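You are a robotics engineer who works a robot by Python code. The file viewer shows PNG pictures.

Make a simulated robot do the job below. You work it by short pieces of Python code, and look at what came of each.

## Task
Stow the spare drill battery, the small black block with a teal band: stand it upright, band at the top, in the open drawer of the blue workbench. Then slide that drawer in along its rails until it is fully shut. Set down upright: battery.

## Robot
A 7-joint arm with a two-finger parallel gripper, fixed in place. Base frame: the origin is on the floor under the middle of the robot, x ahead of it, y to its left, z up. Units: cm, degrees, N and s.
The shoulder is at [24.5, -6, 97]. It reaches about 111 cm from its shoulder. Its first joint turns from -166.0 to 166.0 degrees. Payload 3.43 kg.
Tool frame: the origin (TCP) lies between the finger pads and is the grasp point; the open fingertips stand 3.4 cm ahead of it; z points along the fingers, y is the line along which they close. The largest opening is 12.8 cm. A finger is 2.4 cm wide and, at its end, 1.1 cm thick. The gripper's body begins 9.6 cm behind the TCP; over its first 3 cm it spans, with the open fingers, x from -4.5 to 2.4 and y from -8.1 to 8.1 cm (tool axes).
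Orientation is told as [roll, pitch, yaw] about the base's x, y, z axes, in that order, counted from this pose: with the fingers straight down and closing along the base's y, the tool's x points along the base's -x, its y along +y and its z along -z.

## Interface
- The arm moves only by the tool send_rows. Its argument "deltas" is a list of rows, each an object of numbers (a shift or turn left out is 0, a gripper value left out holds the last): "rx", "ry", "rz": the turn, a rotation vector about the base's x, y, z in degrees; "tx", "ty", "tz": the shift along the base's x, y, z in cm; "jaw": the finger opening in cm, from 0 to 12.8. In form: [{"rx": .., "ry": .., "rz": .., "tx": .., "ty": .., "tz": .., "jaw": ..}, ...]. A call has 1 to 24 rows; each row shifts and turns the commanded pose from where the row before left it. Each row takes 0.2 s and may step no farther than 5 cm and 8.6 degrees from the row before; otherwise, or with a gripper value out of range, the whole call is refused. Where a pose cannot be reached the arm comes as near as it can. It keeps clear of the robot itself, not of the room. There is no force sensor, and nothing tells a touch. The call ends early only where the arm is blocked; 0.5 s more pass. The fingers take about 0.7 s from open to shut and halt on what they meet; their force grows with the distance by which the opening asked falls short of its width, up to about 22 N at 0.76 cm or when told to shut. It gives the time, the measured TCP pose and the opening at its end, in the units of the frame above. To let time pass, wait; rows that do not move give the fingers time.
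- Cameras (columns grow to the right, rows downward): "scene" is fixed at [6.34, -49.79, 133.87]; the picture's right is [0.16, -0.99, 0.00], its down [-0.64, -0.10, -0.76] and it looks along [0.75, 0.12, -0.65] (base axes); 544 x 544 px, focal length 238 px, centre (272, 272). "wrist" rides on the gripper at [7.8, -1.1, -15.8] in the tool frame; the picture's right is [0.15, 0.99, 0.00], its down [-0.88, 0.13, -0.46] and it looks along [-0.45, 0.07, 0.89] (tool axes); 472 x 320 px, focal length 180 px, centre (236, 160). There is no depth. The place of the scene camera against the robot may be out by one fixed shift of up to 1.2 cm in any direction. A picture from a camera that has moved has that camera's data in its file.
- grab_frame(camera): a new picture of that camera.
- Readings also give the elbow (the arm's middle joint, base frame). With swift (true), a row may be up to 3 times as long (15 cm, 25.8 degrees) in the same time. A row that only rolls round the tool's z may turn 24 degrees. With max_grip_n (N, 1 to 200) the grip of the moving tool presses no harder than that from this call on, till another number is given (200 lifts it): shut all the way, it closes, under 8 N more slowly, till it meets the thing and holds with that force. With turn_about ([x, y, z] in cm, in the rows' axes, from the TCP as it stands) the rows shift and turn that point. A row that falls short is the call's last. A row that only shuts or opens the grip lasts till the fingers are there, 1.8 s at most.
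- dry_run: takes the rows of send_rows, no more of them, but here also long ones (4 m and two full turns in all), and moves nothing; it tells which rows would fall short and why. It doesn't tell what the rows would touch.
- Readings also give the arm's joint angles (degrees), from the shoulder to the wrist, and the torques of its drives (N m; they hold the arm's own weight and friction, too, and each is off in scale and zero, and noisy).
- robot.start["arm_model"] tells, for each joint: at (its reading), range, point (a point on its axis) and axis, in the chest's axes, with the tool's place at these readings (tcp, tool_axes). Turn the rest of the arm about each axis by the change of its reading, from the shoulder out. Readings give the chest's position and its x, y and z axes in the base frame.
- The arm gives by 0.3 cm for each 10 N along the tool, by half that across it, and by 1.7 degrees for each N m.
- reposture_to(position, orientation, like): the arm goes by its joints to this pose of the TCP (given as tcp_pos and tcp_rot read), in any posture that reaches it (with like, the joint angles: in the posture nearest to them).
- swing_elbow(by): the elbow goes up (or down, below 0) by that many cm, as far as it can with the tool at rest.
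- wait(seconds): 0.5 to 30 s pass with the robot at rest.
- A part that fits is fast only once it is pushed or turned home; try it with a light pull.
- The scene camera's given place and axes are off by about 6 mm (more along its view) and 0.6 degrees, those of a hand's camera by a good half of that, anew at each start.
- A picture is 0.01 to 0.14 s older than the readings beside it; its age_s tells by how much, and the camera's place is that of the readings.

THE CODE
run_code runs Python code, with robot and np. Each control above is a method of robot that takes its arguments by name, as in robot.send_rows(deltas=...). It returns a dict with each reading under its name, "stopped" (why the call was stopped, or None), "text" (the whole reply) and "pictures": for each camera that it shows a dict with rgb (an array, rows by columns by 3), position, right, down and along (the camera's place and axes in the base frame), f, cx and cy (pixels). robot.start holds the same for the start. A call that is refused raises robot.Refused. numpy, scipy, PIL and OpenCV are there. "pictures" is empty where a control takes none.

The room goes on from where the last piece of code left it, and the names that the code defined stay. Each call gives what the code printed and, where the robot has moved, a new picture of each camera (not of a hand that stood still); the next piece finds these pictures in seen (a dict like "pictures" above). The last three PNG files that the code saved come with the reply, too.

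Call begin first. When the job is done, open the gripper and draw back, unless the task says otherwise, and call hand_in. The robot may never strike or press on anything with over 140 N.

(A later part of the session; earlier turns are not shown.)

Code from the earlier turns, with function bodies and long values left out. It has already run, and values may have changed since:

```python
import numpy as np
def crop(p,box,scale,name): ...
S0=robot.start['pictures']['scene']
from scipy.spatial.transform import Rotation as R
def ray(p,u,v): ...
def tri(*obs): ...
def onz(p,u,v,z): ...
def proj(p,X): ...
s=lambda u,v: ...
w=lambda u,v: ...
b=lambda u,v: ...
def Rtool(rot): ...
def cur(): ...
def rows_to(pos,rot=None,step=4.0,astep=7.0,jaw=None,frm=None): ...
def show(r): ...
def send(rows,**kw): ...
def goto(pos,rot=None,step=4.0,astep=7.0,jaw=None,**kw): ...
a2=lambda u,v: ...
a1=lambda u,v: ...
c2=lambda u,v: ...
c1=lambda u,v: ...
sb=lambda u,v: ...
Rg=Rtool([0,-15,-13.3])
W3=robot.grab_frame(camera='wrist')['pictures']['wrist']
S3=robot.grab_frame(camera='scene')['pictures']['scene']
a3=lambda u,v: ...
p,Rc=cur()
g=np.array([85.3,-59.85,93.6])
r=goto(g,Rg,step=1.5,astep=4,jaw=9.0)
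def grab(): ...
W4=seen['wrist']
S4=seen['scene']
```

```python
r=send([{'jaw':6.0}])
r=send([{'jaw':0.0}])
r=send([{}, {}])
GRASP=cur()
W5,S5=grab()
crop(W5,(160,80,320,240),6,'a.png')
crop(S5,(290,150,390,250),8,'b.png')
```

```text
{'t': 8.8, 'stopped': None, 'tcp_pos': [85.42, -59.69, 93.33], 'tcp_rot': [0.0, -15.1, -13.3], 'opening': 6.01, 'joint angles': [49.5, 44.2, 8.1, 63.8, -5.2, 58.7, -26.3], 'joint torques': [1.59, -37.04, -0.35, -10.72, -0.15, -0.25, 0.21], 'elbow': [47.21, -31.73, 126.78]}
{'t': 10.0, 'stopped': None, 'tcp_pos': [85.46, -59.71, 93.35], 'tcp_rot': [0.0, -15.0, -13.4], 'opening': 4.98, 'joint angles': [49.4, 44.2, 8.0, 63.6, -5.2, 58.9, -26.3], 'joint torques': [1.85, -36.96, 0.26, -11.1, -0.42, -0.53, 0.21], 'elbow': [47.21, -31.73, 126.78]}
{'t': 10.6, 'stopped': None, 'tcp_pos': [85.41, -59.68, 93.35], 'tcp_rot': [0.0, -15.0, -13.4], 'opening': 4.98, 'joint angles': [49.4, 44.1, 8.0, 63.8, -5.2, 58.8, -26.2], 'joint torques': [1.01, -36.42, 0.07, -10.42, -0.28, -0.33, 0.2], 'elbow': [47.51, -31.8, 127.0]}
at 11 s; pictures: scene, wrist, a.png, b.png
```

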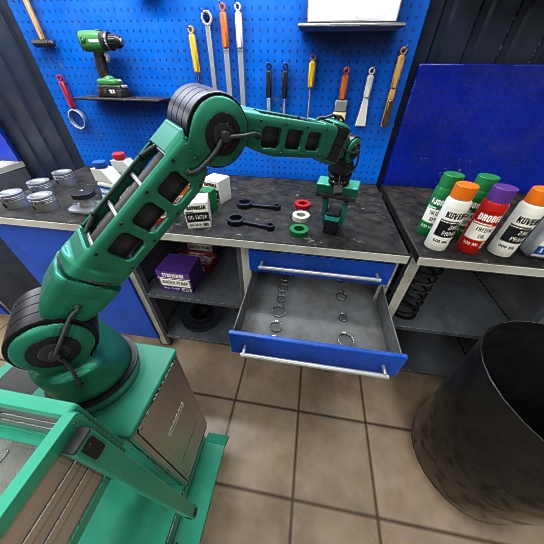

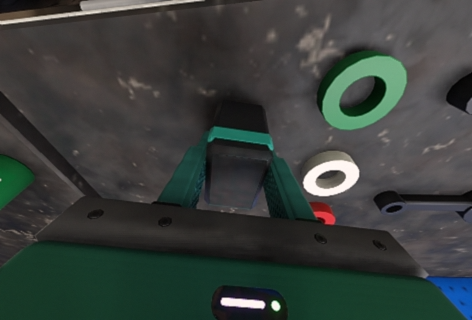

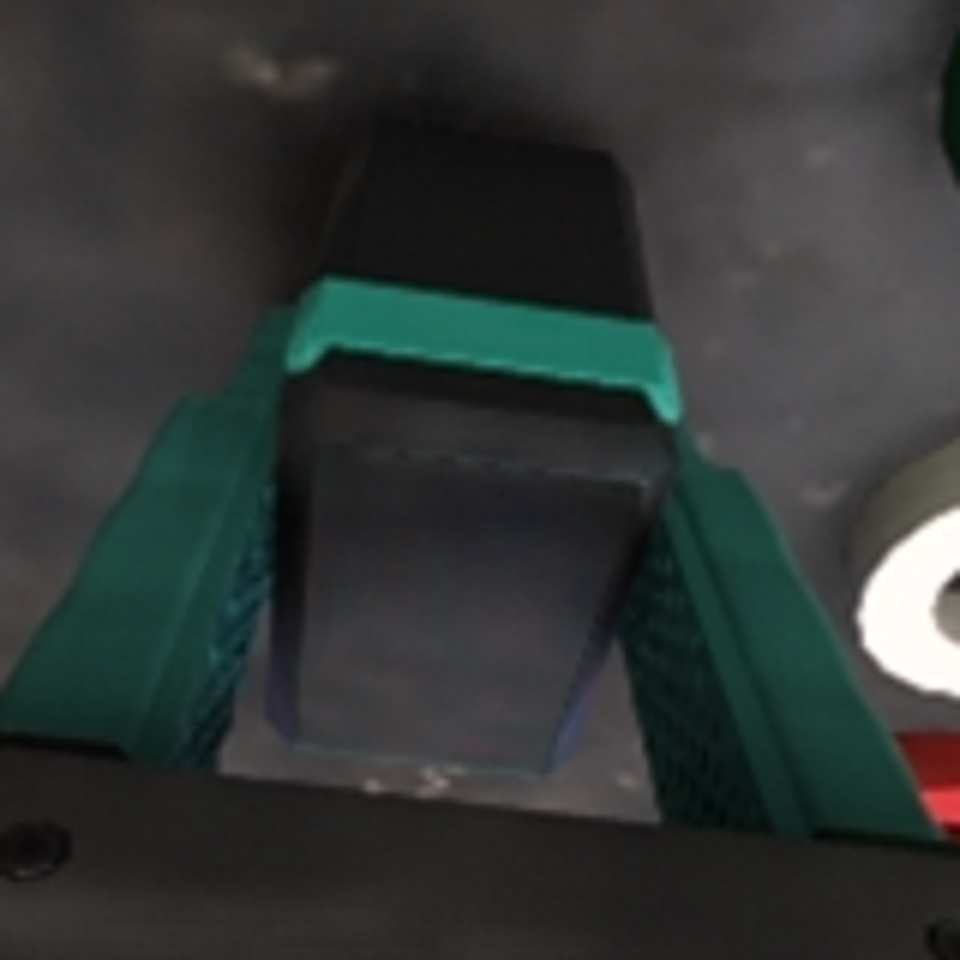

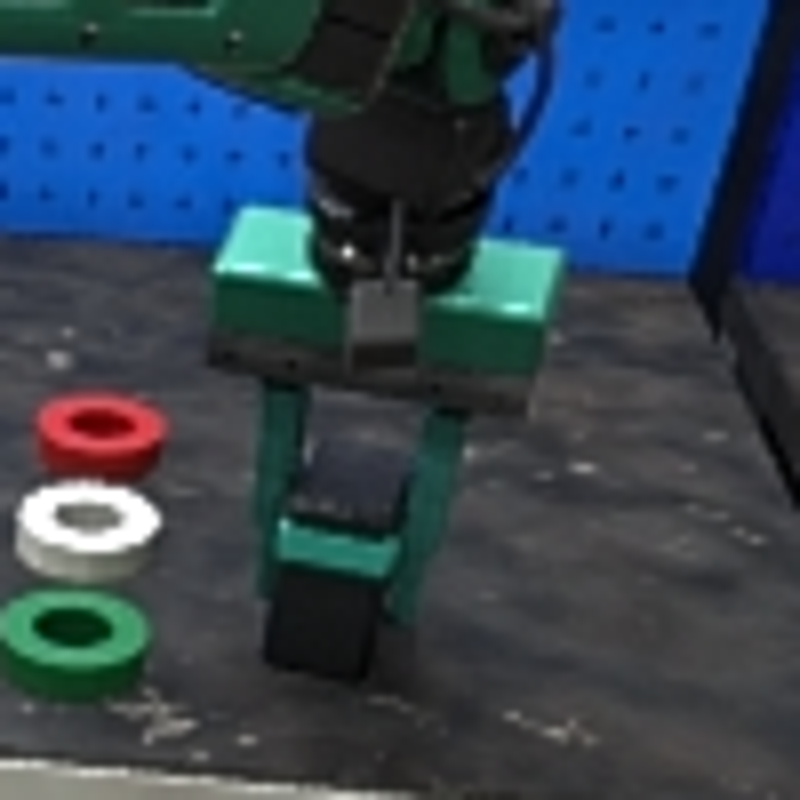

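```python
r=goto(GRASP[0]+[0,0,6],Rg,step=1.5)
W6,S6=grab()
crop(W6,(160,80,320,240),6,'a.png')
crop(S6,(290,150,390,250),8,'b.png')
```

```text
{'t': 11.8, 'stopped': None, 'tcp_pos': [85.23, -59.91, 99.34], 'tcp_rot': [0.0, -14.9, -13.4], 'opening': 4.98, 'joint angles': [49.7, 42.6, 8.8, 58.0, -5.3, 66.2, -25.5], 'joint torques': [1.79, -40.25, 0.04, -13.61, -0.2, -0.5, 0.22], 'elbow': [46.68, -31.31, 128.23]}
at 12 s; pictures: scene, wrist, a.png, b.png
```

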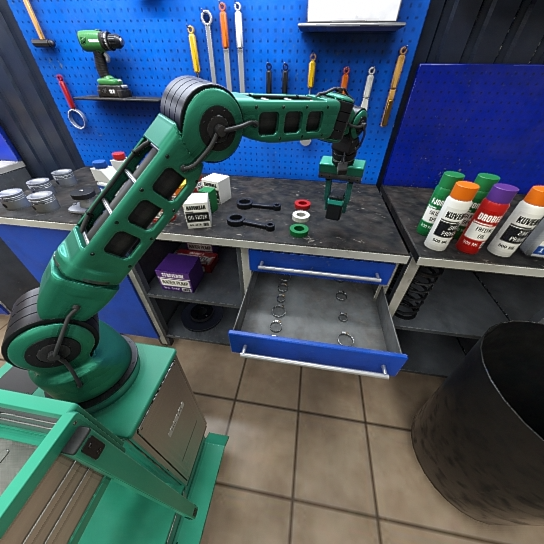

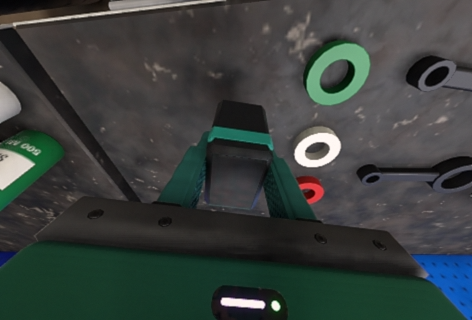

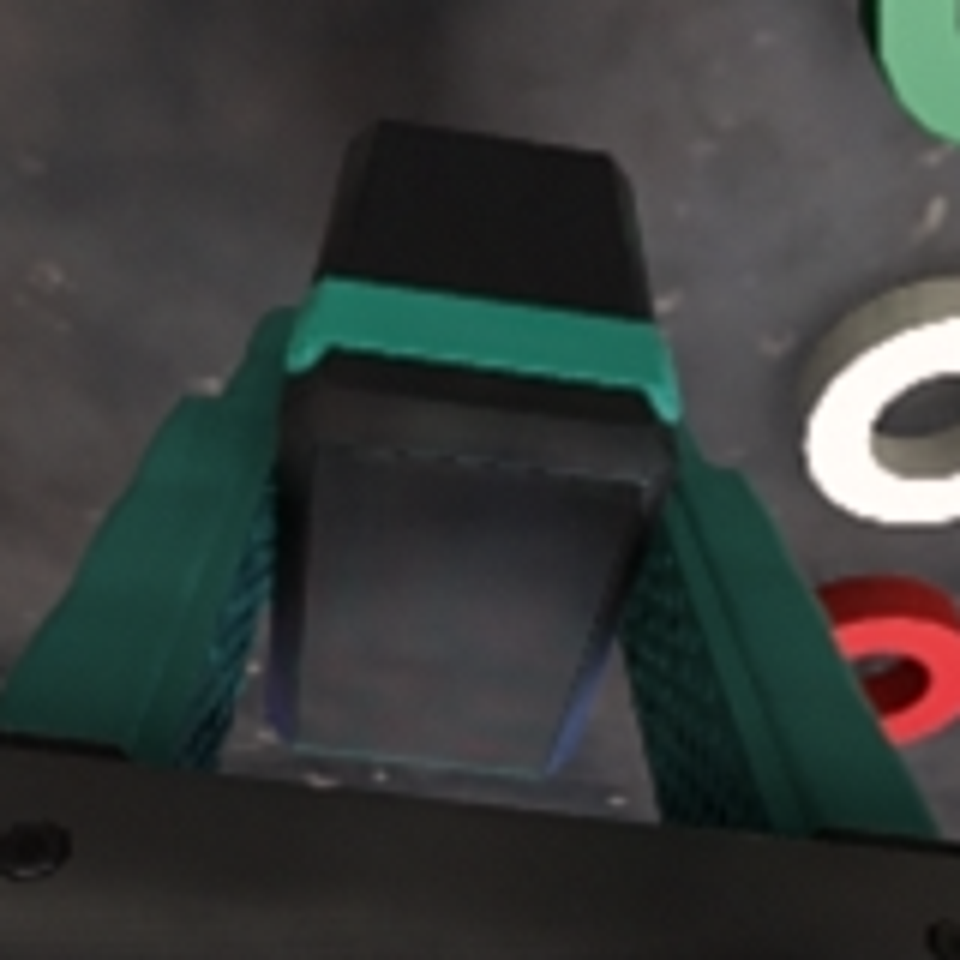

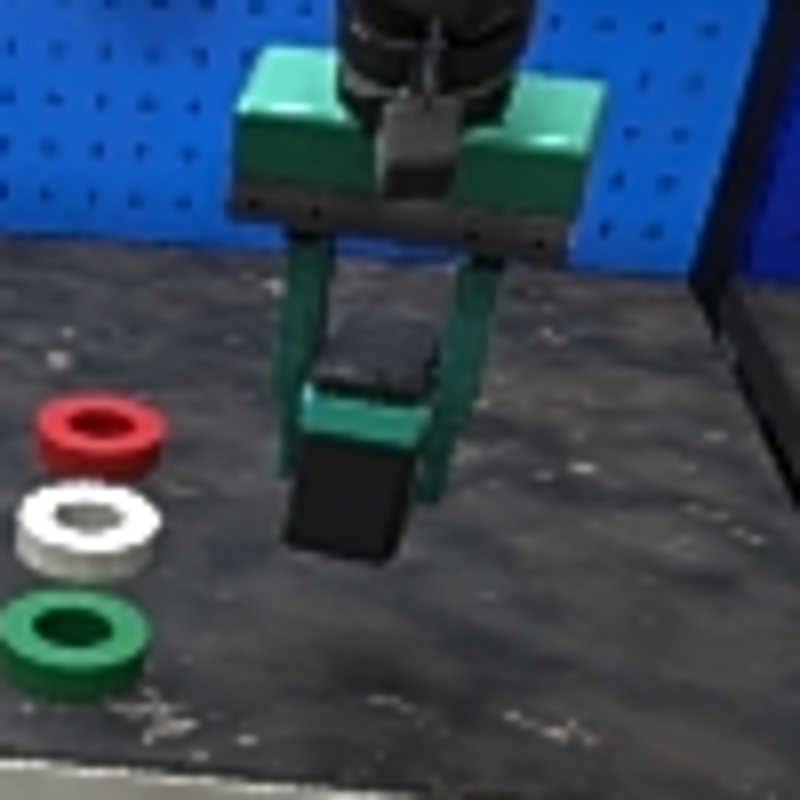

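```python
Rp=Rtool([0,-15,0])
p1=np.array([59.5,-55.8,99.3]);p2=np.array([59.5,-55.8,82.0]);p3=np.array([59.5,-55.8,66.5])
print(robot.dry_run(deltas=rows_to(p1,Rp)+rows_to(p2,Rp,frm=(p1,Rp))+rows_to(p3,Rp,frm=(p2,Rp)))['text'])
r=goto(p1,Rp,step=2.5)
W7,S7=grab()
r=goto(p2,Rp,step=2.5)
W8,S8=grab()
crop(W7,(100,0,380,220),4,'a.png')
crop(W8,(60,0,420,220),3,'b.png')
```

```text
every row is in reach
{'t': 14.5, 'stopped': None, 'tcp_pos': [59.35, -55.39, 99.41], 'tcp_rot': [0.1, -15.1, 0.0], 'opening': 4.98, 'joint angles': [70.8, 19.3, 7.7, 98.0, -20.6, 54.1, -46.1], 'joint torques': [1.49, -28.09, -1.12, -12.71, -0.49, -0.46, 0.2], 'elbow': [31.15, -23.59, 138.62]}
{'t': 16.4, 'stopped': None, 'tcp_pos': [59.6, -56.13, 81.75], 'tcp_rot': [-0.1, -15.2, 0.0], 'opening': 4.98, 'joint angles': [67.0, 31.1, 4.5, 107.2, -14.1, 33.6, -54.7], 'joint torques': [1.32, -32.08, -0.63, -10.14, -0.62, -0.26, 0.25], 'elbow': [35.21, -30.79, 133.87]}
at 16 s; pictures: scene, wrist, a.png, b.png
```

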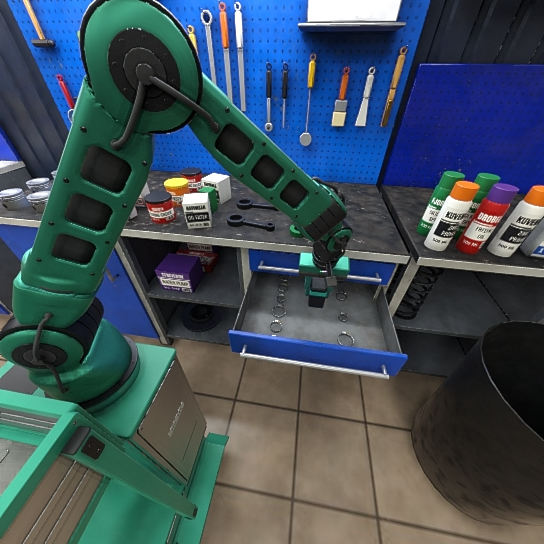

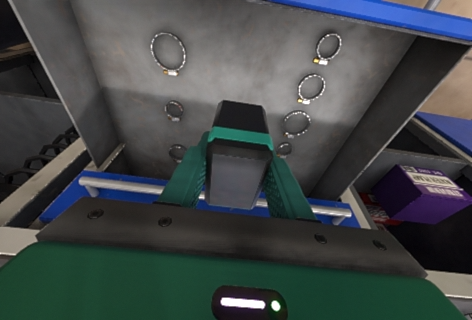

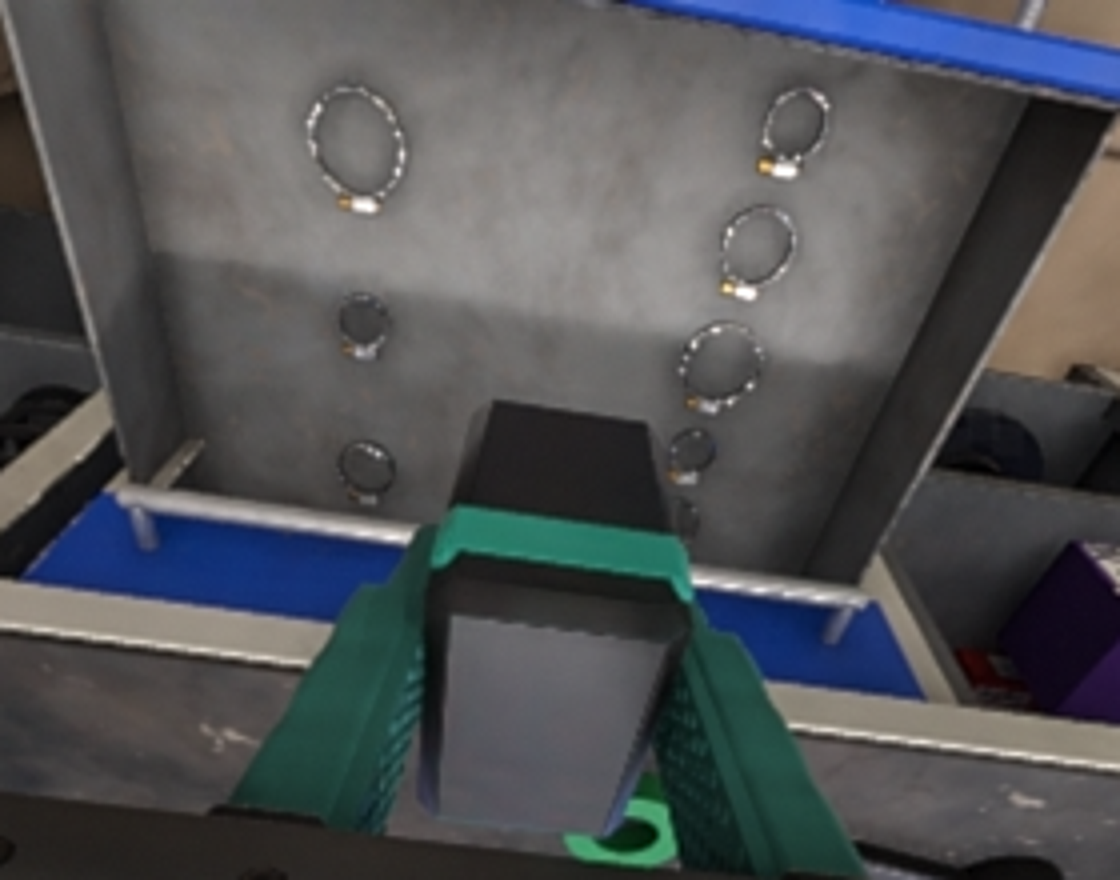

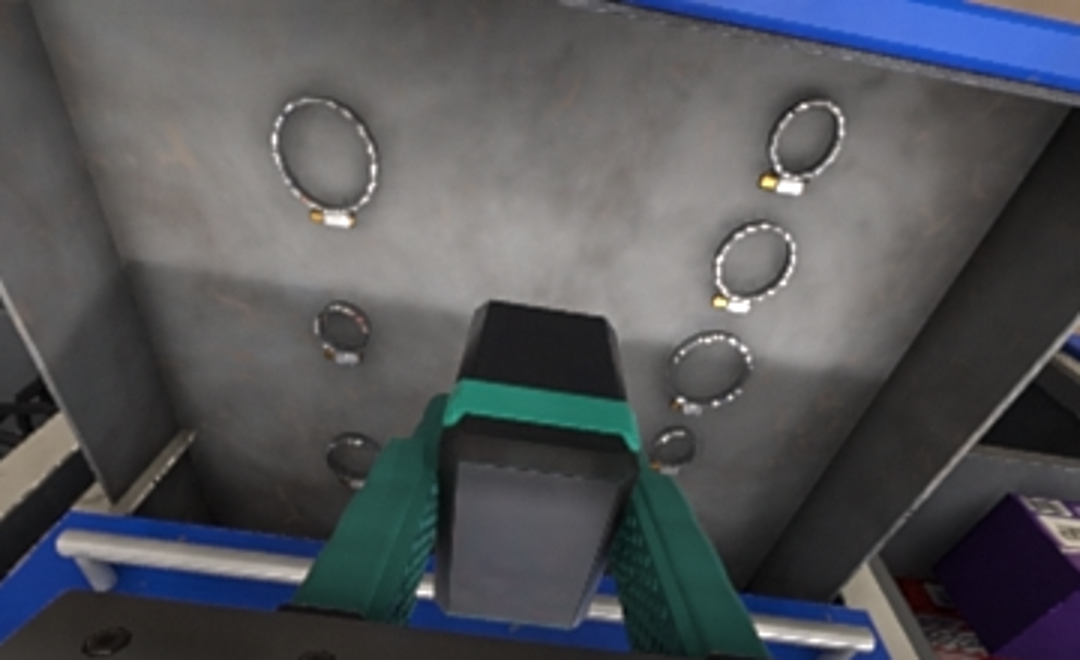

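```python
from scipy.optimize import least_squares
e7=lambda u,v:(W7,100+u/4,v/4)
e8=lambda u,v:(W8,60+u/3,v/3)
a4=lambda u,v:(W4,160+u/6,80+v/6)
F={
'scr1':[c2(362,66),c1(362,404),e7(365,205),e8(339,220),w(447,313),s(672,816)],
'scr2':[c2(347,249),c1(352,537),e7(365,353),e8(347,358)],
'scr3':[c2(775,169),c1(707,479),e7(745,292),e8(738,305),s(334,755)],
'scr4':[c2(812,22),c1(733,373),e7(785,170),e8(790,187),w(716,293)],
'scr5':[c2(736,316),c1(679,587),e7(709,407),e8(692,409)],
'scr6':[c1(665,662),e7(687,478),e8(670,468)],
'uhR':[c2(77,284),c1(125,631),e7(119,495),e8(58,543),s(857,550),w(220,506)],
'uhL':[e7(865,601),e8(872,639),s(241,485),w(770,571),c2(964,432)],
'hR':[c1(178,62),w(234,100),s(893,1035)],
'hL':[c1(940,197),w(815,192),s(152,922)],
'm1':[a2(272,60),a1(287,200),a3(300,88),a4(268,75)],
'm2':[a2(680,660),a1(632,603),a3(660,424)],
'green':[c2(718,625),c1(622,935),s(446,291)],
'btR':[a2(338,318),a1(302,541),a3(357,332),a4(314,447)],
'btL':[a2(642,432),a1(550,607),a3(590,362),a4(638,488)],
}
for k,v in F.items(): print(k,tri(*[o for o in v if o[0] is not S0]) if sum(o[0] is not S0 for o in v)>1 else None)
def corr(p,x):
    isS=p['rgb'].shape[0]==544
    t=x[0:3] if isS else x[6:9]; rv=x[3:6] if isS else x[9:12]
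    M=np.array([p['right'],p['down'],p['along']]).T
    M2=M@R.from_rotvec(rv,degrees=True).as_matrix()
    q=dict(p);q['position']=p['position']+M@t;q['right'],q['down'],q['along']=M2.T
    return q
def BA(F):
    names=list(F)
    x0=np.concatenate([np.zeros(12)]+[tri(*F[n])[0] for n in names])
    def res(x):
        out=[x[0:3]/0.7,x[3:6]/0.6,x[6:9]/0.35,x[9:12]/0.35]
        for i,n in enumerate(names):
            X=x[12+3*i:15+3*i]
            for p,u,v in F[n]: out.append((proj(corr(p,x),X)-[u,v])/0.7)
        return np.concatenate(out)
    so=least_squares(res,x0,loss='soft_l1')
    print('cal',so.x[:12].round(2),'rms',np.sqrt(np.mean(so.fun[12:]**2))*0.7)
    for i,n in enumerate(names): print(n,so.x[12+3*i:15+3*i].round(2))
    return so.x
X=BA(F)
```

```text
scr1 (array([ 59.55, -68.02,  62.12]), [0.1, 0.18, 0.3, 0.02, 0.19])
scr2 (array([ 68.72, -68.2 ,  62.02]), [0.07, 0.15, 0.21, 0.14])
scr3 (array([ 60.9 , -43.16,  61.76]), [0.1, 0.18, 0.17, 0.08])
scr4 (array([ 53.95, -43.22,  62.24]), [0.11, 0.1, 0.2, 0.1, 0.15])
scr5 (array([ 68.78, -43.4 ,  62.06]), [0.08, 0.23, 0.28, 0.12])
scr6 (array([ 74.9 , -43.12,  61.55]), [0.18, 0.17, 0.05])
uhR (array([ 72.82, -78.93,  77.42]), [0.17, 0.24, 0.22, 0.24, 0.15])
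uhL (array([ 72.87, -34.25,  77.43]), [0.1, 0.09, 0.17, 0.16])
hR (array([ 43.04, -78.99,  66.01]), [0.23, 0.23])
hL (array([ 43.04, -34.3 ,  66.29]), [0.06, 0.06])
m1 (array([ 80.55, -62.73,  88.78]), [0.12, 0.13, 0.11, 0.12])
m2 (array([ 89.48, -55.09,  88.65]), [0.09, 0.08, 0.16])
green (array([ 81.37, -48.11,  90.57]), [0.05, 0.05])
btR (array([ 81.79, -60.96,  97.06]), [0.06, 0.12, 0.11, 0.03])
btL (array([ 82.77, -57.  ,  96.86]), [0.05, 0.15, 0.14, 0.11])
cal [ 0.12  0.29 -0.46 -0.62  0.05 -0.46  0.12 -0.26  0.55  0.04  0.02 -0.35] rms 0.34251914552457646
scr1 [ 59.68 -68.02  61.56]
scr2 [ 68.74 -68.13  61.76]
scr3 [ 60.82 -43.34  61.59]
scr4 [ 53.98 -43.31  61.71]
scr5 [ 68.66 -43.5   61.76]
scr6 [ 74.7  -43.14  61.29]
uhR [ 72.91 -78.77  77.01]
uhL [ 72.84 -34.16  76.76]
hR [ 43.24 -78.89  65.72]
hL [ 43.   -34.37  65.8 ]
m1 [ 80.67 -62.66  88.1 ]
m2 [ 89.51 -54.99  87.98]
green [ 81.31 -47.98  89.94]
btR [ 81.75 -60.81  96.69]
btL [ 82.64 -57.02  96.59]
at 16 s; pictures: none, as the robot has not moved
```

```python
r=goto([59.5,-55.8,72],Rp,step=2)
r=goto([59.5,-55.8,68.5],Rp,step=1)
for i in range(3):
    r=send([{'tz':-0.3},{}])
W9,S9=grab()
crop(W9,(130,20,350,220),4,'a.png')
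crop(S9,(260,250,380,370),7,'b.png')
```

```text
{'t': 17.8, 'stopped': None, 'tcp_pos': [59.34, -55.66, 72.17], 'tcp_rot': [-0.1, -15.2, 0.0], 'opening': 4.98, 'joint angles': [66.3, 39.7, 3.9, 109.5, -12.7, 23.0, -57.8], 'joint torques': [0.76, -33.32, -0.5, -7.74, -0.75, -0.38, 0.23], 'elbow': [37.67, -35.6, 129.41]}
{'t': 19.0, 'stopped': None, 'tcp_pos': [59.61, -55.91, 68.54], 'tcp_rot': [-0.2, -14.6, 0.0], 'opening': 4.98, 'joint angles': [65.4, 43.7, 3.3, 108.6, -12.0, 20.3, -58.3], 'joint torques': [1.41, -34.59, -0.98, -7.19, -0.68, -0.37, 0.16], 'elbow': [39.2, -37.2, 127.05]}
{'t': 19.6, 'stopped': None, 'tcp_pos': [59.61, -55.85, 68.13], 'tcp_rot': [-0.2, -14.5, 0.0], 'opening': 4.98, 'joint angles': [65.3, 44.1, 3.3, 108.4, -12.0, 20.1, -58.3], 'joint torques': [1.41, -34.95, -0.6, -7.63, -0.76, -0.32, 0.21], 'elbow': [39.32, -37.32, 126.91]}
{'t': 20.3, 'stopped': None, 'tcp_pos': [59.69, -55.91, 67.89], 'tcp_rot': [-0.2, -14.6, 0.0], 'opening': 4.98, 'joint angles': [65.3, 44.3, 3.2, 108.5, -12.0, 19.8, -58.4], 'joint torques': [1.78, -34.72, -0.47, -7.56, -0.89, -0.22, 0.16], 'elbow': [39.4, -37.58, 126.98]}
{'t': 20.9, 'stopped': None, 'tcp_pos': [59.63, -55.83, 67.5], 'tcp_rot': [-0.2, -14.5, 0.0], 'opening': 4.98, 'joint angles': [65.3, 44.7, 3.2, 108.4, -12.0, 19.5, -58.4], 'joint torques': [1.48, -35.25, -0.79, -7.42, -0.76, -0.34, 0.17], 'elbow': [39.07, -37.81, 126.56]}
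at 21 s; pictures: scene, wrist, a.png, b.png
```

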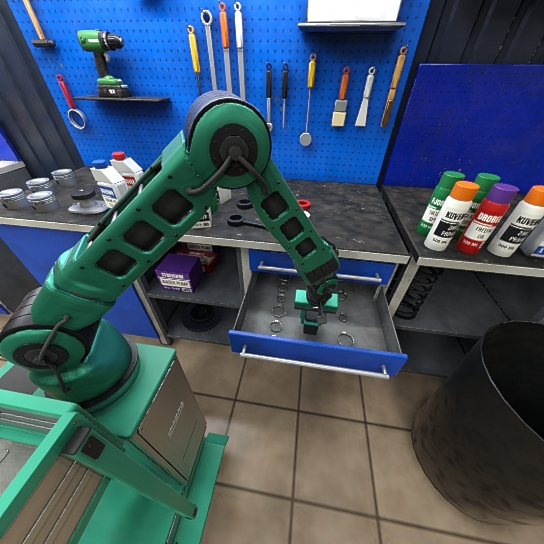

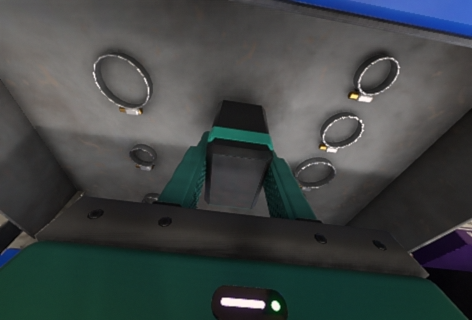

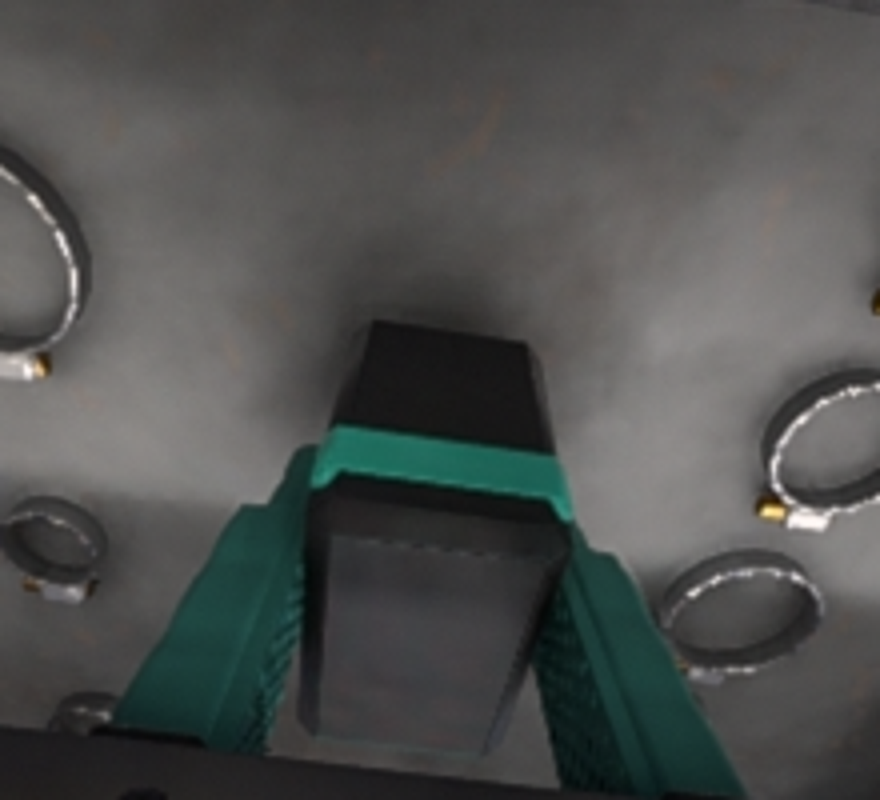

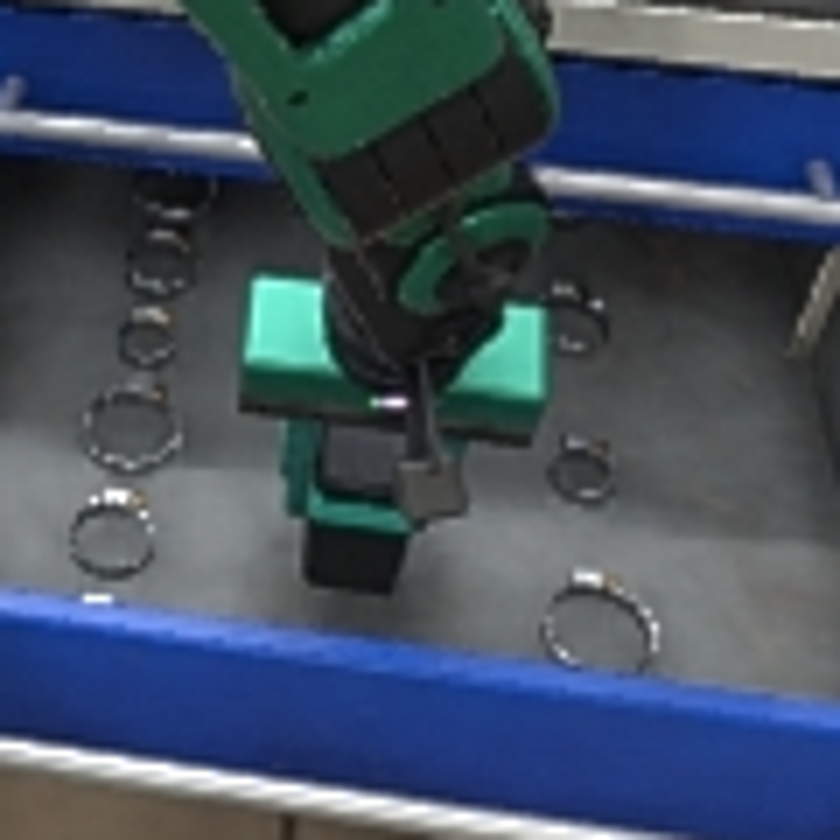

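```python
r=send([{'ry':-0.5,'rx':0.2},{}])
base=r['joint torques'][1]
for i in range(11):
    r=send([{'tz':-0.2},{}])
    if r['stopped'] or r['joint torques'][1]>base+2.5: print('contact');break
W9,S9=grab()
crop(W9,(130,20,350,220),4,'a.png')
crop(S9,(260,250,380,370),7,'b.png')
```

```text
{'t': 21.6, 'stopped': None, 'tcp_pos': [59.63, -55.78, 67.49], 'tcp_rot': [0.0, -14.9, 0.0], 'opening': 4.98, 'joint angles': [65.5, 44.7, 3.3, 108.5, -12.4, 19.3, -58.5], 'joint torques': [1.32, -35.06, -0.58, -7.14, -0.75, -0.39, 0.19], 'elbow': [39.22, -37.69, 126.39]}
{'t': 22.2, 'stopped': None, 'tcp_pos': [59.68, -55.82, 67.4], 'tcp_rot': [0.0, -14.9, 0.0], 'opening': 4.98, 'joint angles': [65.5, 44.9, 3.2, 108.4, -12.4, 19.2, -58.5], 'joint torques': [1.47, -34.72, -0.64, -7.58, -0.77, -0.36, 0.21], 'elbow': [39.14, -38.13, 126.45]}
{'t': 22.7, 'stopped': None, 'tcp_pos': [59.65, -55.82, 67.34], 'tcp_rot': [0.0, -14.9, 0.0], 'opening': 4.98, 'joint angles': [65.5, 45.1, 3.2, 108.3, -12.4, 19.1, -58.6], 'joint torques': [1.62, -35.27, -0.7, -7.15, -0.89, -0.34, 0.17], 'elbow': [39.54, -37.76, 125.99]}
{'t': 23.2, 'stopped': None, 'tcp_pos': [59.6, -55.68, 66.96], 'tcp_rot': [0.0, -14.9, 0.0], 'opening': 4.98, 'joint angles': [65.5, 45.3, 3.2, 108.5, -12.4, 18.7, -58.7], 'joint torques': [1.79, -35.21, -0.54, -6.92, -0.94, -0.37, 0.16], 'elbow': [39.51, -37.9, 126.3]}
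{'t': 23.7, 'stopped': None, 'tcp_pos': [59.76, -55.83, 66.78], 'tcp_rot': [0.0, -14.9, 0.0], 'opening': 4.98, 'joint angles': [65.5, 45.5, 3.1, 108.4, -12.4, 18.6, -58.7], 'joint torques': [1.51, -35.44, -0.65, -7.27, -0.91, -0.38, 0.17], 'elbow': [39.23, -38.26, 126.13]}
{'t': 24.2, 'stopped': None, 'tcp_pos': [59.66, -55.8, 66.56], 'tcp_rot': [0.0, -14.8, 0.0], 'opening': 4.98, 'joint angles': [65.4, 45.7, 3.2, 108.2, -12.3, 18.5, -58.6], 'joint torques': [1.75, -35.43, -0.63, -6.97, -0.89, -0.33, 0.14], 'elbow': [39.52, -37.95, 126.11]}
{'t': 25.0, 'stopped': None, 'tcp_pos': [59.54, -55.74, 66.38], 'tcp_rot': [0.0, -14.9, 0.0], 'opening': 4.98, 'joint angles': [65.4, 45.9, 3.1, 108.3, -12.4, 18.3, -58.8], 'joint torques': [1.94, -35.12, -0.64, -7.08, -0.91, -0.33, 0.16], 'elbow': [39.68, -38.28, 125.67]}
{'t': 25.6, 'stopped': None, 'tcp_pos': [59.68, -55.84, 66.31], 'tcp_rot': [0.0, -14.9, 0.0], 'opening': 4.98, 'joint angles': [65.4, 46.1, 3.1, 108.2, -12.4, 18.2, -58.8], 'joint torques': [1.66, -34.32, -0.38, -7.17, -0.92, -0.28, 0.2], 'elbow': [39.6, -38.37, 125.79]}
{'t': 26.1, 'stopped': None, 'tcp_pos': [59.7, -55.86, 66.3], 'tcp_rot': [0.0, -15.0, 0.1], 'opening': 4.98, 'joint angles': [65.5, 46.2, 3.1, 108.2, -12.5, 18.2, -58.8], 'joint torques': [1.38, -32.49, -1.73, -5.77, 0.17, -0.32, 0.22], 'elbow': [39.6, -38.37, 125.79]}
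contact
at 26 s; pictures: scene, wrist, a.png, b.png
```

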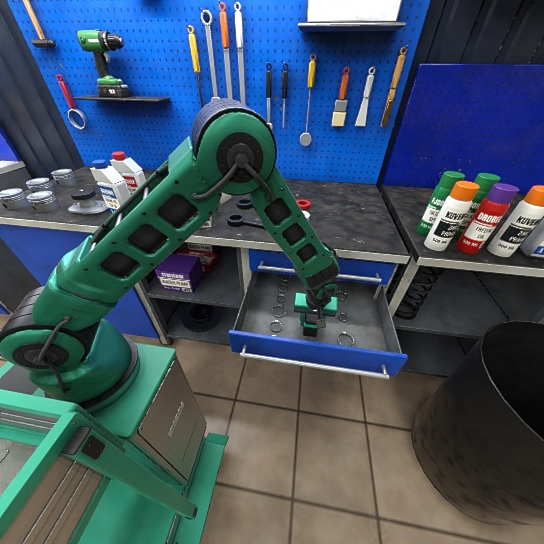

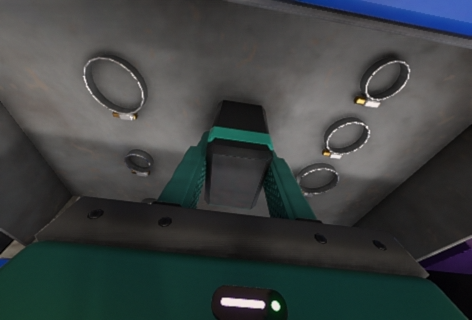

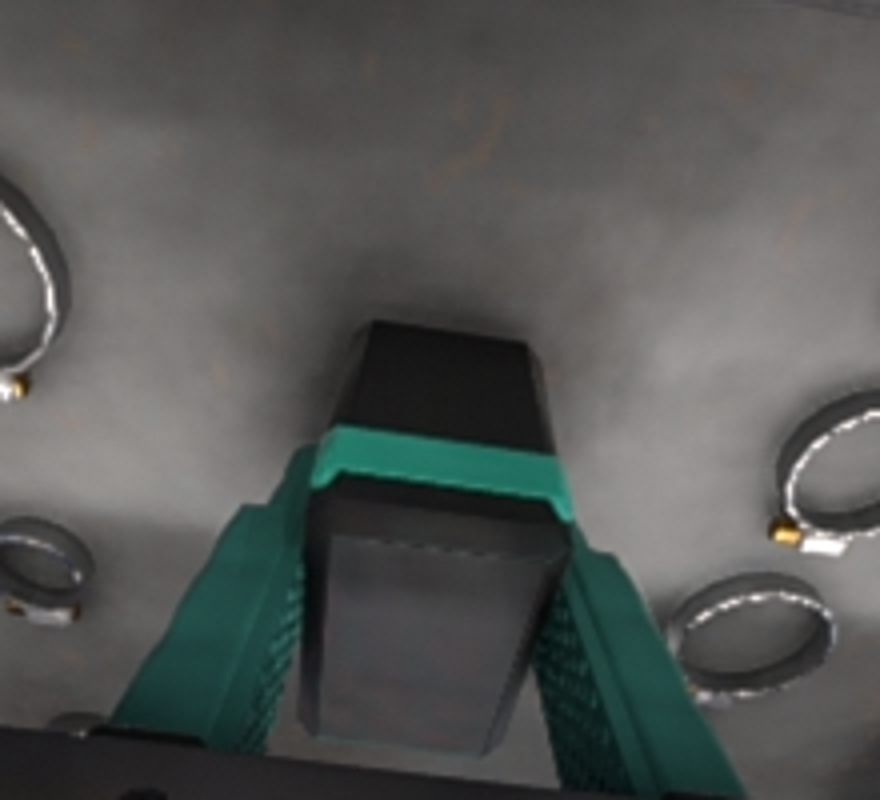

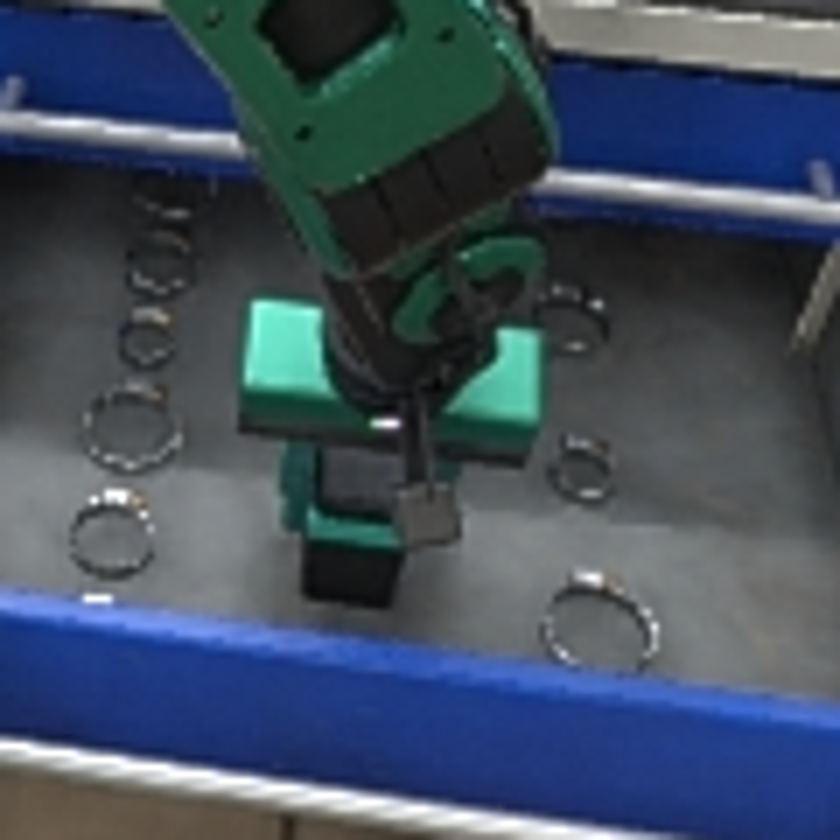

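```python
r=send([{'jaw':5.6}])
r=send([{'jaw':8.5}])
W10,S10=grab()
p,_=cur()
r=goto(p-Rp[:,2]*10,Rp,step=1.5)
r=goto([56.5,-55.8,86],Rp,step=2.5)
W11,S11=grab()
crop(W10,(130,20,350,220),4,'a.png')
crop(W11,(130,20,350,220),4,'b.png')
crop(S11,(260,250,380,370),7,'c.png')
```

```text
{'t': 26.9, 'stopped': None, 'tcp_pos': [59.58, -55.87, 66.06], 'tcp_rot': [0.1, -15.0, 0.0], 'opening': 5.58, 'joint angles': [65.4, 46.5, 3.0, 108.2, -12.5, 17.9, -58.9], 'joint torques': [1.32, -32.9, -1.01, -5.39, -0.38, -0.2, 0.19], 'elbow': [39.44, -38.48, 125.21]}
{'t': 27.9, 'stopped': None, 'tcp_pos': [59.6, -55.9, 66.1], 'tcp_rot': [0.1, -14.9, 0.0], 'opening': 8.49, 'joint angles': [65.4, 46.4, 3.0, 108.2, -12.4, 18.0, -58.8], 'joint torques': [1.5, -32.6, -0.89, -5.8, -0.45, -0.13, 0.19], 'elbow': [39.63, -38.28, 125.3]}
{'t': 29.7, 'stopped': None, 'tcp_pos': [57.08, -56.04, 75.55], 'tcp_rot': [0.0, -14.9, 0.0], 'opening': 8.49, 'joint angles': [68.5, 35.9, 3.6, 110.6, -13.6, 26.4, -58.8], 'joint torques': [2.35, -30.22, -1.42, -7.1, -0.5, -0.08, 0.16], 'elbow': [35.98, -33.88, 131.44]}
{'t': 31.2, 'stopped': None, 'tcp_pos': [56.45, -55.61, 86.22], 'tcp_rot': [0.1, -15.4, 0.0], 'opening': 8.49, 'joint angles': [69.7, 25.9, 3.5, 108.8, -16.9, 37.7, -55.4], 'joint torques': [2.06, -26.61, -1.1, -8.93, -0.47, -0.07, 0.18], 'elbow': [32.88, -28.06, 136.3]}
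at 31 s; pictures: scene, wrist, a.png, b.png, c.png
```

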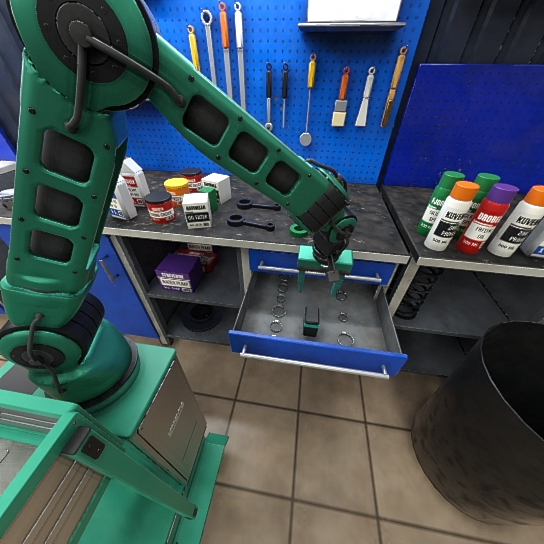

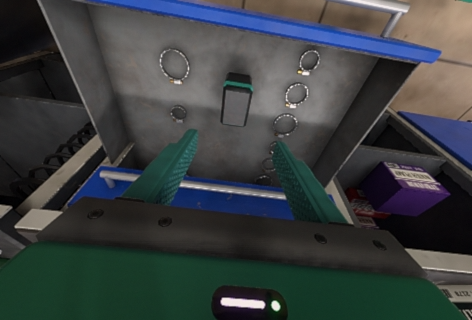

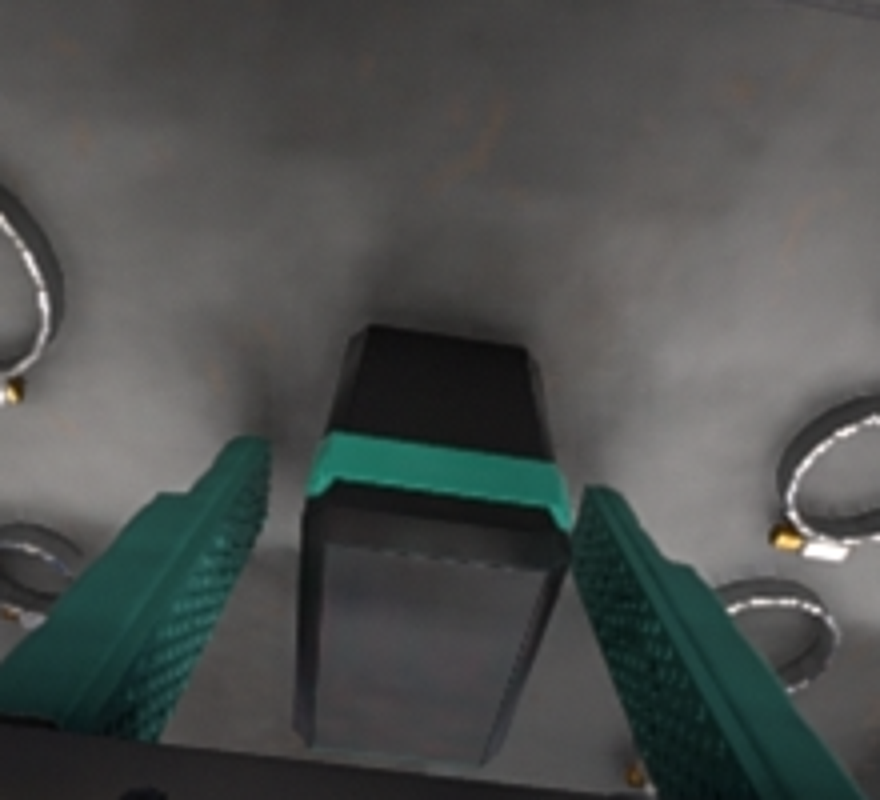

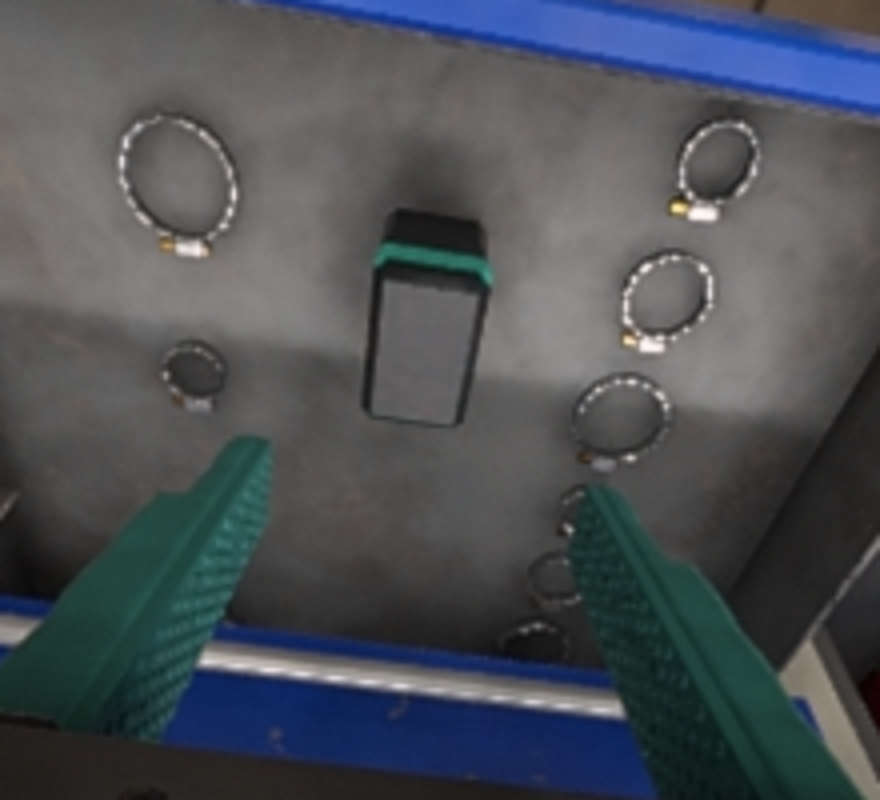

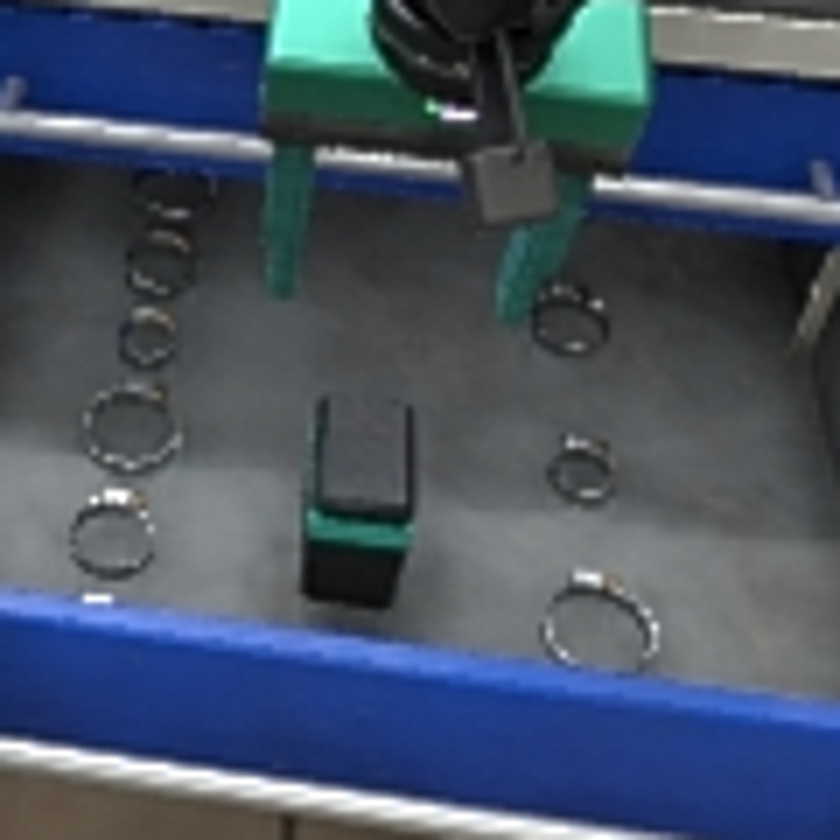

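```python
crop(W11,(290,0,460,90),6,'a.png')
crop(W11,(60,130,200,230),7,'b.png')
Rq=Rtool([0,-55,0])
pa=np.array([38,-56.5,86.]);pb=np.array([38,-56.5,69.8]);pc=np.array([73.5,-56.5,69.8])
rows=rows_to(pa,Rq)+rows_to(pb,Rq,frm=(pa,Rq))+rows_to(pc,Rq,frm=(pb,Rq))
print(len(rows),robot.dry_run(deltas=rows)['text'])
```

```text
20 every row is in reach
at 31 s; pictures: scene, wrist, a.png, b.png
```

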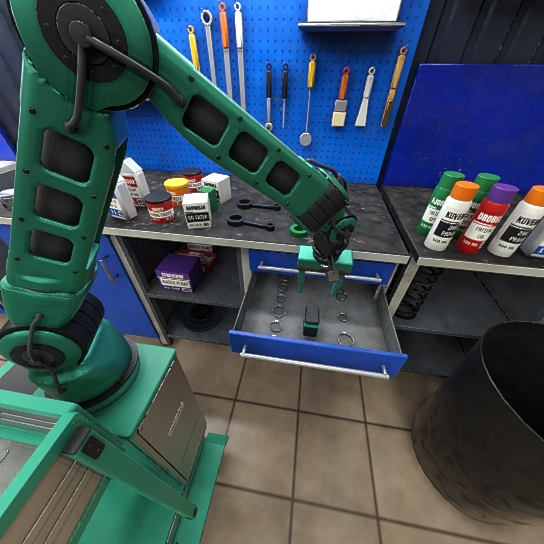

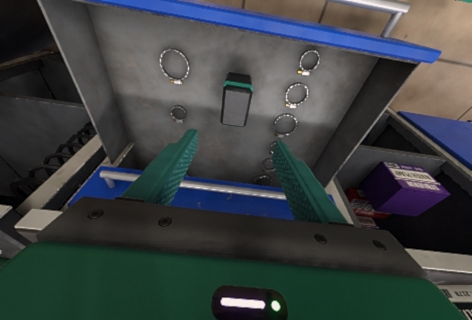

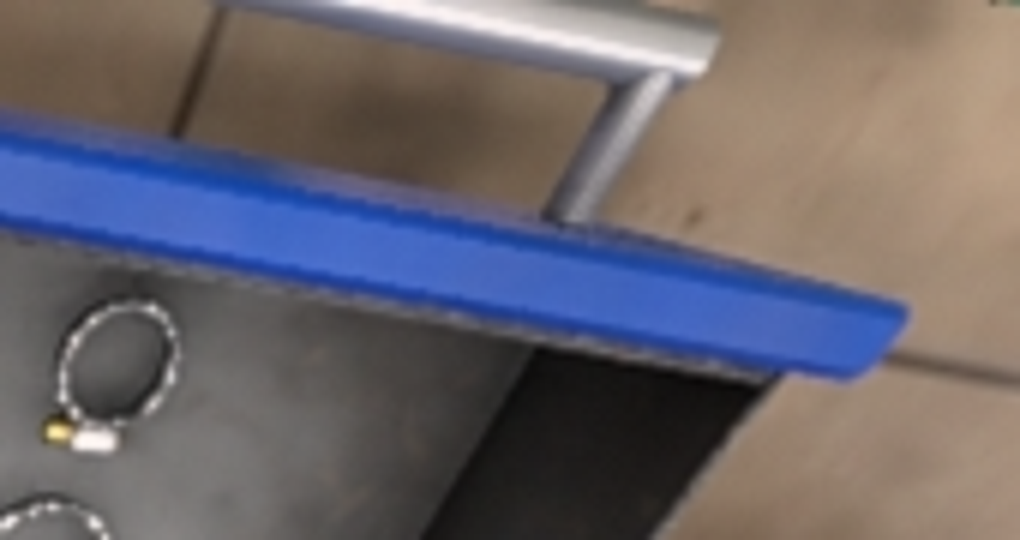

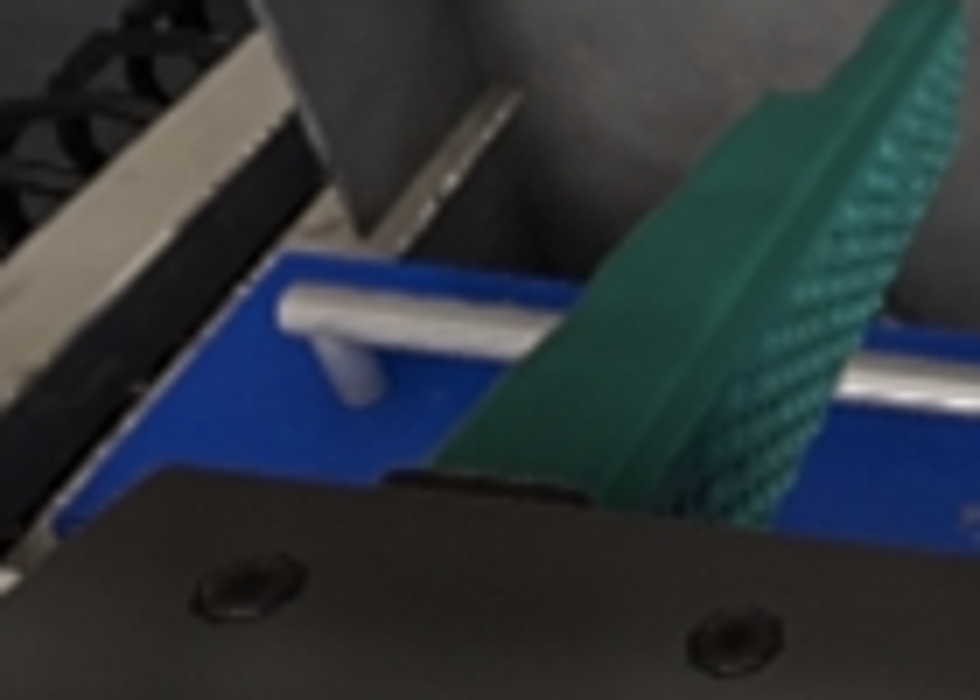

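```python
f11=lambda u,v:(W11,290+u/6,v/6)
g11=lambda u,v:(W11,60+u/7,130+v/7)
ct=lambda *obs:tri(*[(corr(p,X),u,v) for p,u,v in obs])
print('panel top outer L',ct(f11(910,315),c1(1025,276),s(95,810)))
print('panel top inner L',ct(f11(855,381),c1(1014,304),s(100,800)))
print('handle L',ct(f11(712,48),c1(940,197),s(152,922)))
print('upper bottom R',ct(g11(283,251),e7(108,492),e8(70,511),s(884,575)))
r=goto([42,-56.5,86],Rtool([0,-40,0]),step=2.5,astep=5,jaw=0)
r=goto([37,-56.5,80],Rq,step=2.5,astep=5,jaw=0)
```

```text
panel top outer L (array([ 46.76, -30.29,  71.05]), [0.24, 0.05, 0.24])
panel top inner L (array([ 48.06, -30.09,  70.53]), [0.06, 0.01, 0.06])
handle L (array([ 42.99, -34.45,  65.78]), [0.09, 0.04, 0.07])
upper bottom R (array([ 75.92, -82.41,  72.38]), [0.07, 0.2, 0.09, 0.11])
{'t': 32.8, 'stopped': None, 'tcp_pos': [41.9, -56.33, 85.89], 'tcp_rot': [0.0, -40.0, 0.0], 'opening': 0.01, 'joint angles': [97.0, 29.3, -0.5, 117.5, -48.0, 28.9, -71.5], 'joint torques': [0.68, -27.56, -0.62, -6.44, -1.55, -0.24, 0.2], 'elbow': [21.17, -31.71, 134.86]}
{'t': 33.9, 'stopped': None, 'tcp_pos': [37.03, -56.46, 79.99], 'tcp_rot': [-0.3, -54.8, 0.2], 'opening': 0.01, 'joint angles': [107.9, 43.7, -1.3, 116.1, -61.5, 26.2, -82.7], 'joint torques': [1.56, -30.03, -0.69, -4.01, -1.88, -0.2, 0.19], 'elbow': [13.79, -38.75, 127.28]}
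at 34 s; pictures: scene, wrist
```

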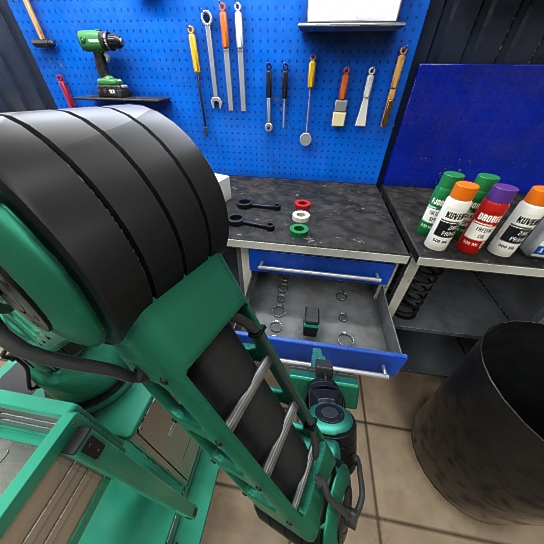

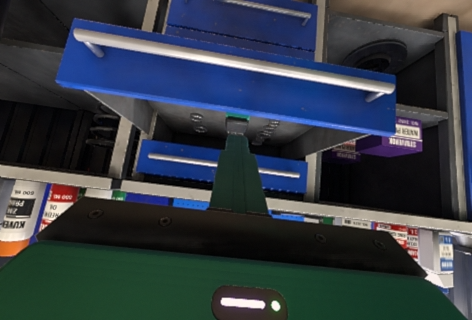

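```python
W12=seen['wrist']
print(onz(corr(W12,X),56,81,71.0),onz(corr(W12,X),394,137,71.0))
r=goto([39.8,-56.5,73.5],Rq,step=1.8)
r=goto([41.5,-56.5,70.2],Rq,step=1.0)
W13,S13=grab()
crop(W13,(130,20,350,220),4,'a.png')
crop(S13,(260,290,380,410),7,'b.png')
```

```text
[ 45.97 -82.38  71.  ] [ 47.   -30.04  71.  ]
{'t': 35.1, 'stopped': None, 'tcp_pos': [39.78, -56.56, 73.59], 'tcp_rot': [0.1, -55.1, 0.1], 'opening': 0.01, 'joint angles': [105.6, 51.0, 0.0, 115.4, -58.5, 20.6, -87.0], 'joint torques': [1.12, -31.82, -0.31, -3.12, -2.0, -0.08, 0.19], 'elbow': [14.24, -42.65, 122.8]}
{'t': 36.3, 'stopped': None, 'tcp_pos': [41.47, -56.61, 70.11], 'tcp_rot': [0.1, -55.1, 0.1], 'opening': 0.01, 'joint angles': [103.7, 54.9, 0.2, 114.7, -57.3, 17.2, -88.8], 'joint torques': [1.59, -32.32, 0.09, -2.68, -1.99, -0.05, 0.23], 'elbow': [14.94, -44.34, 119.55]}
at 36 s; pictures: scene, wrist, a.png, b.png
```

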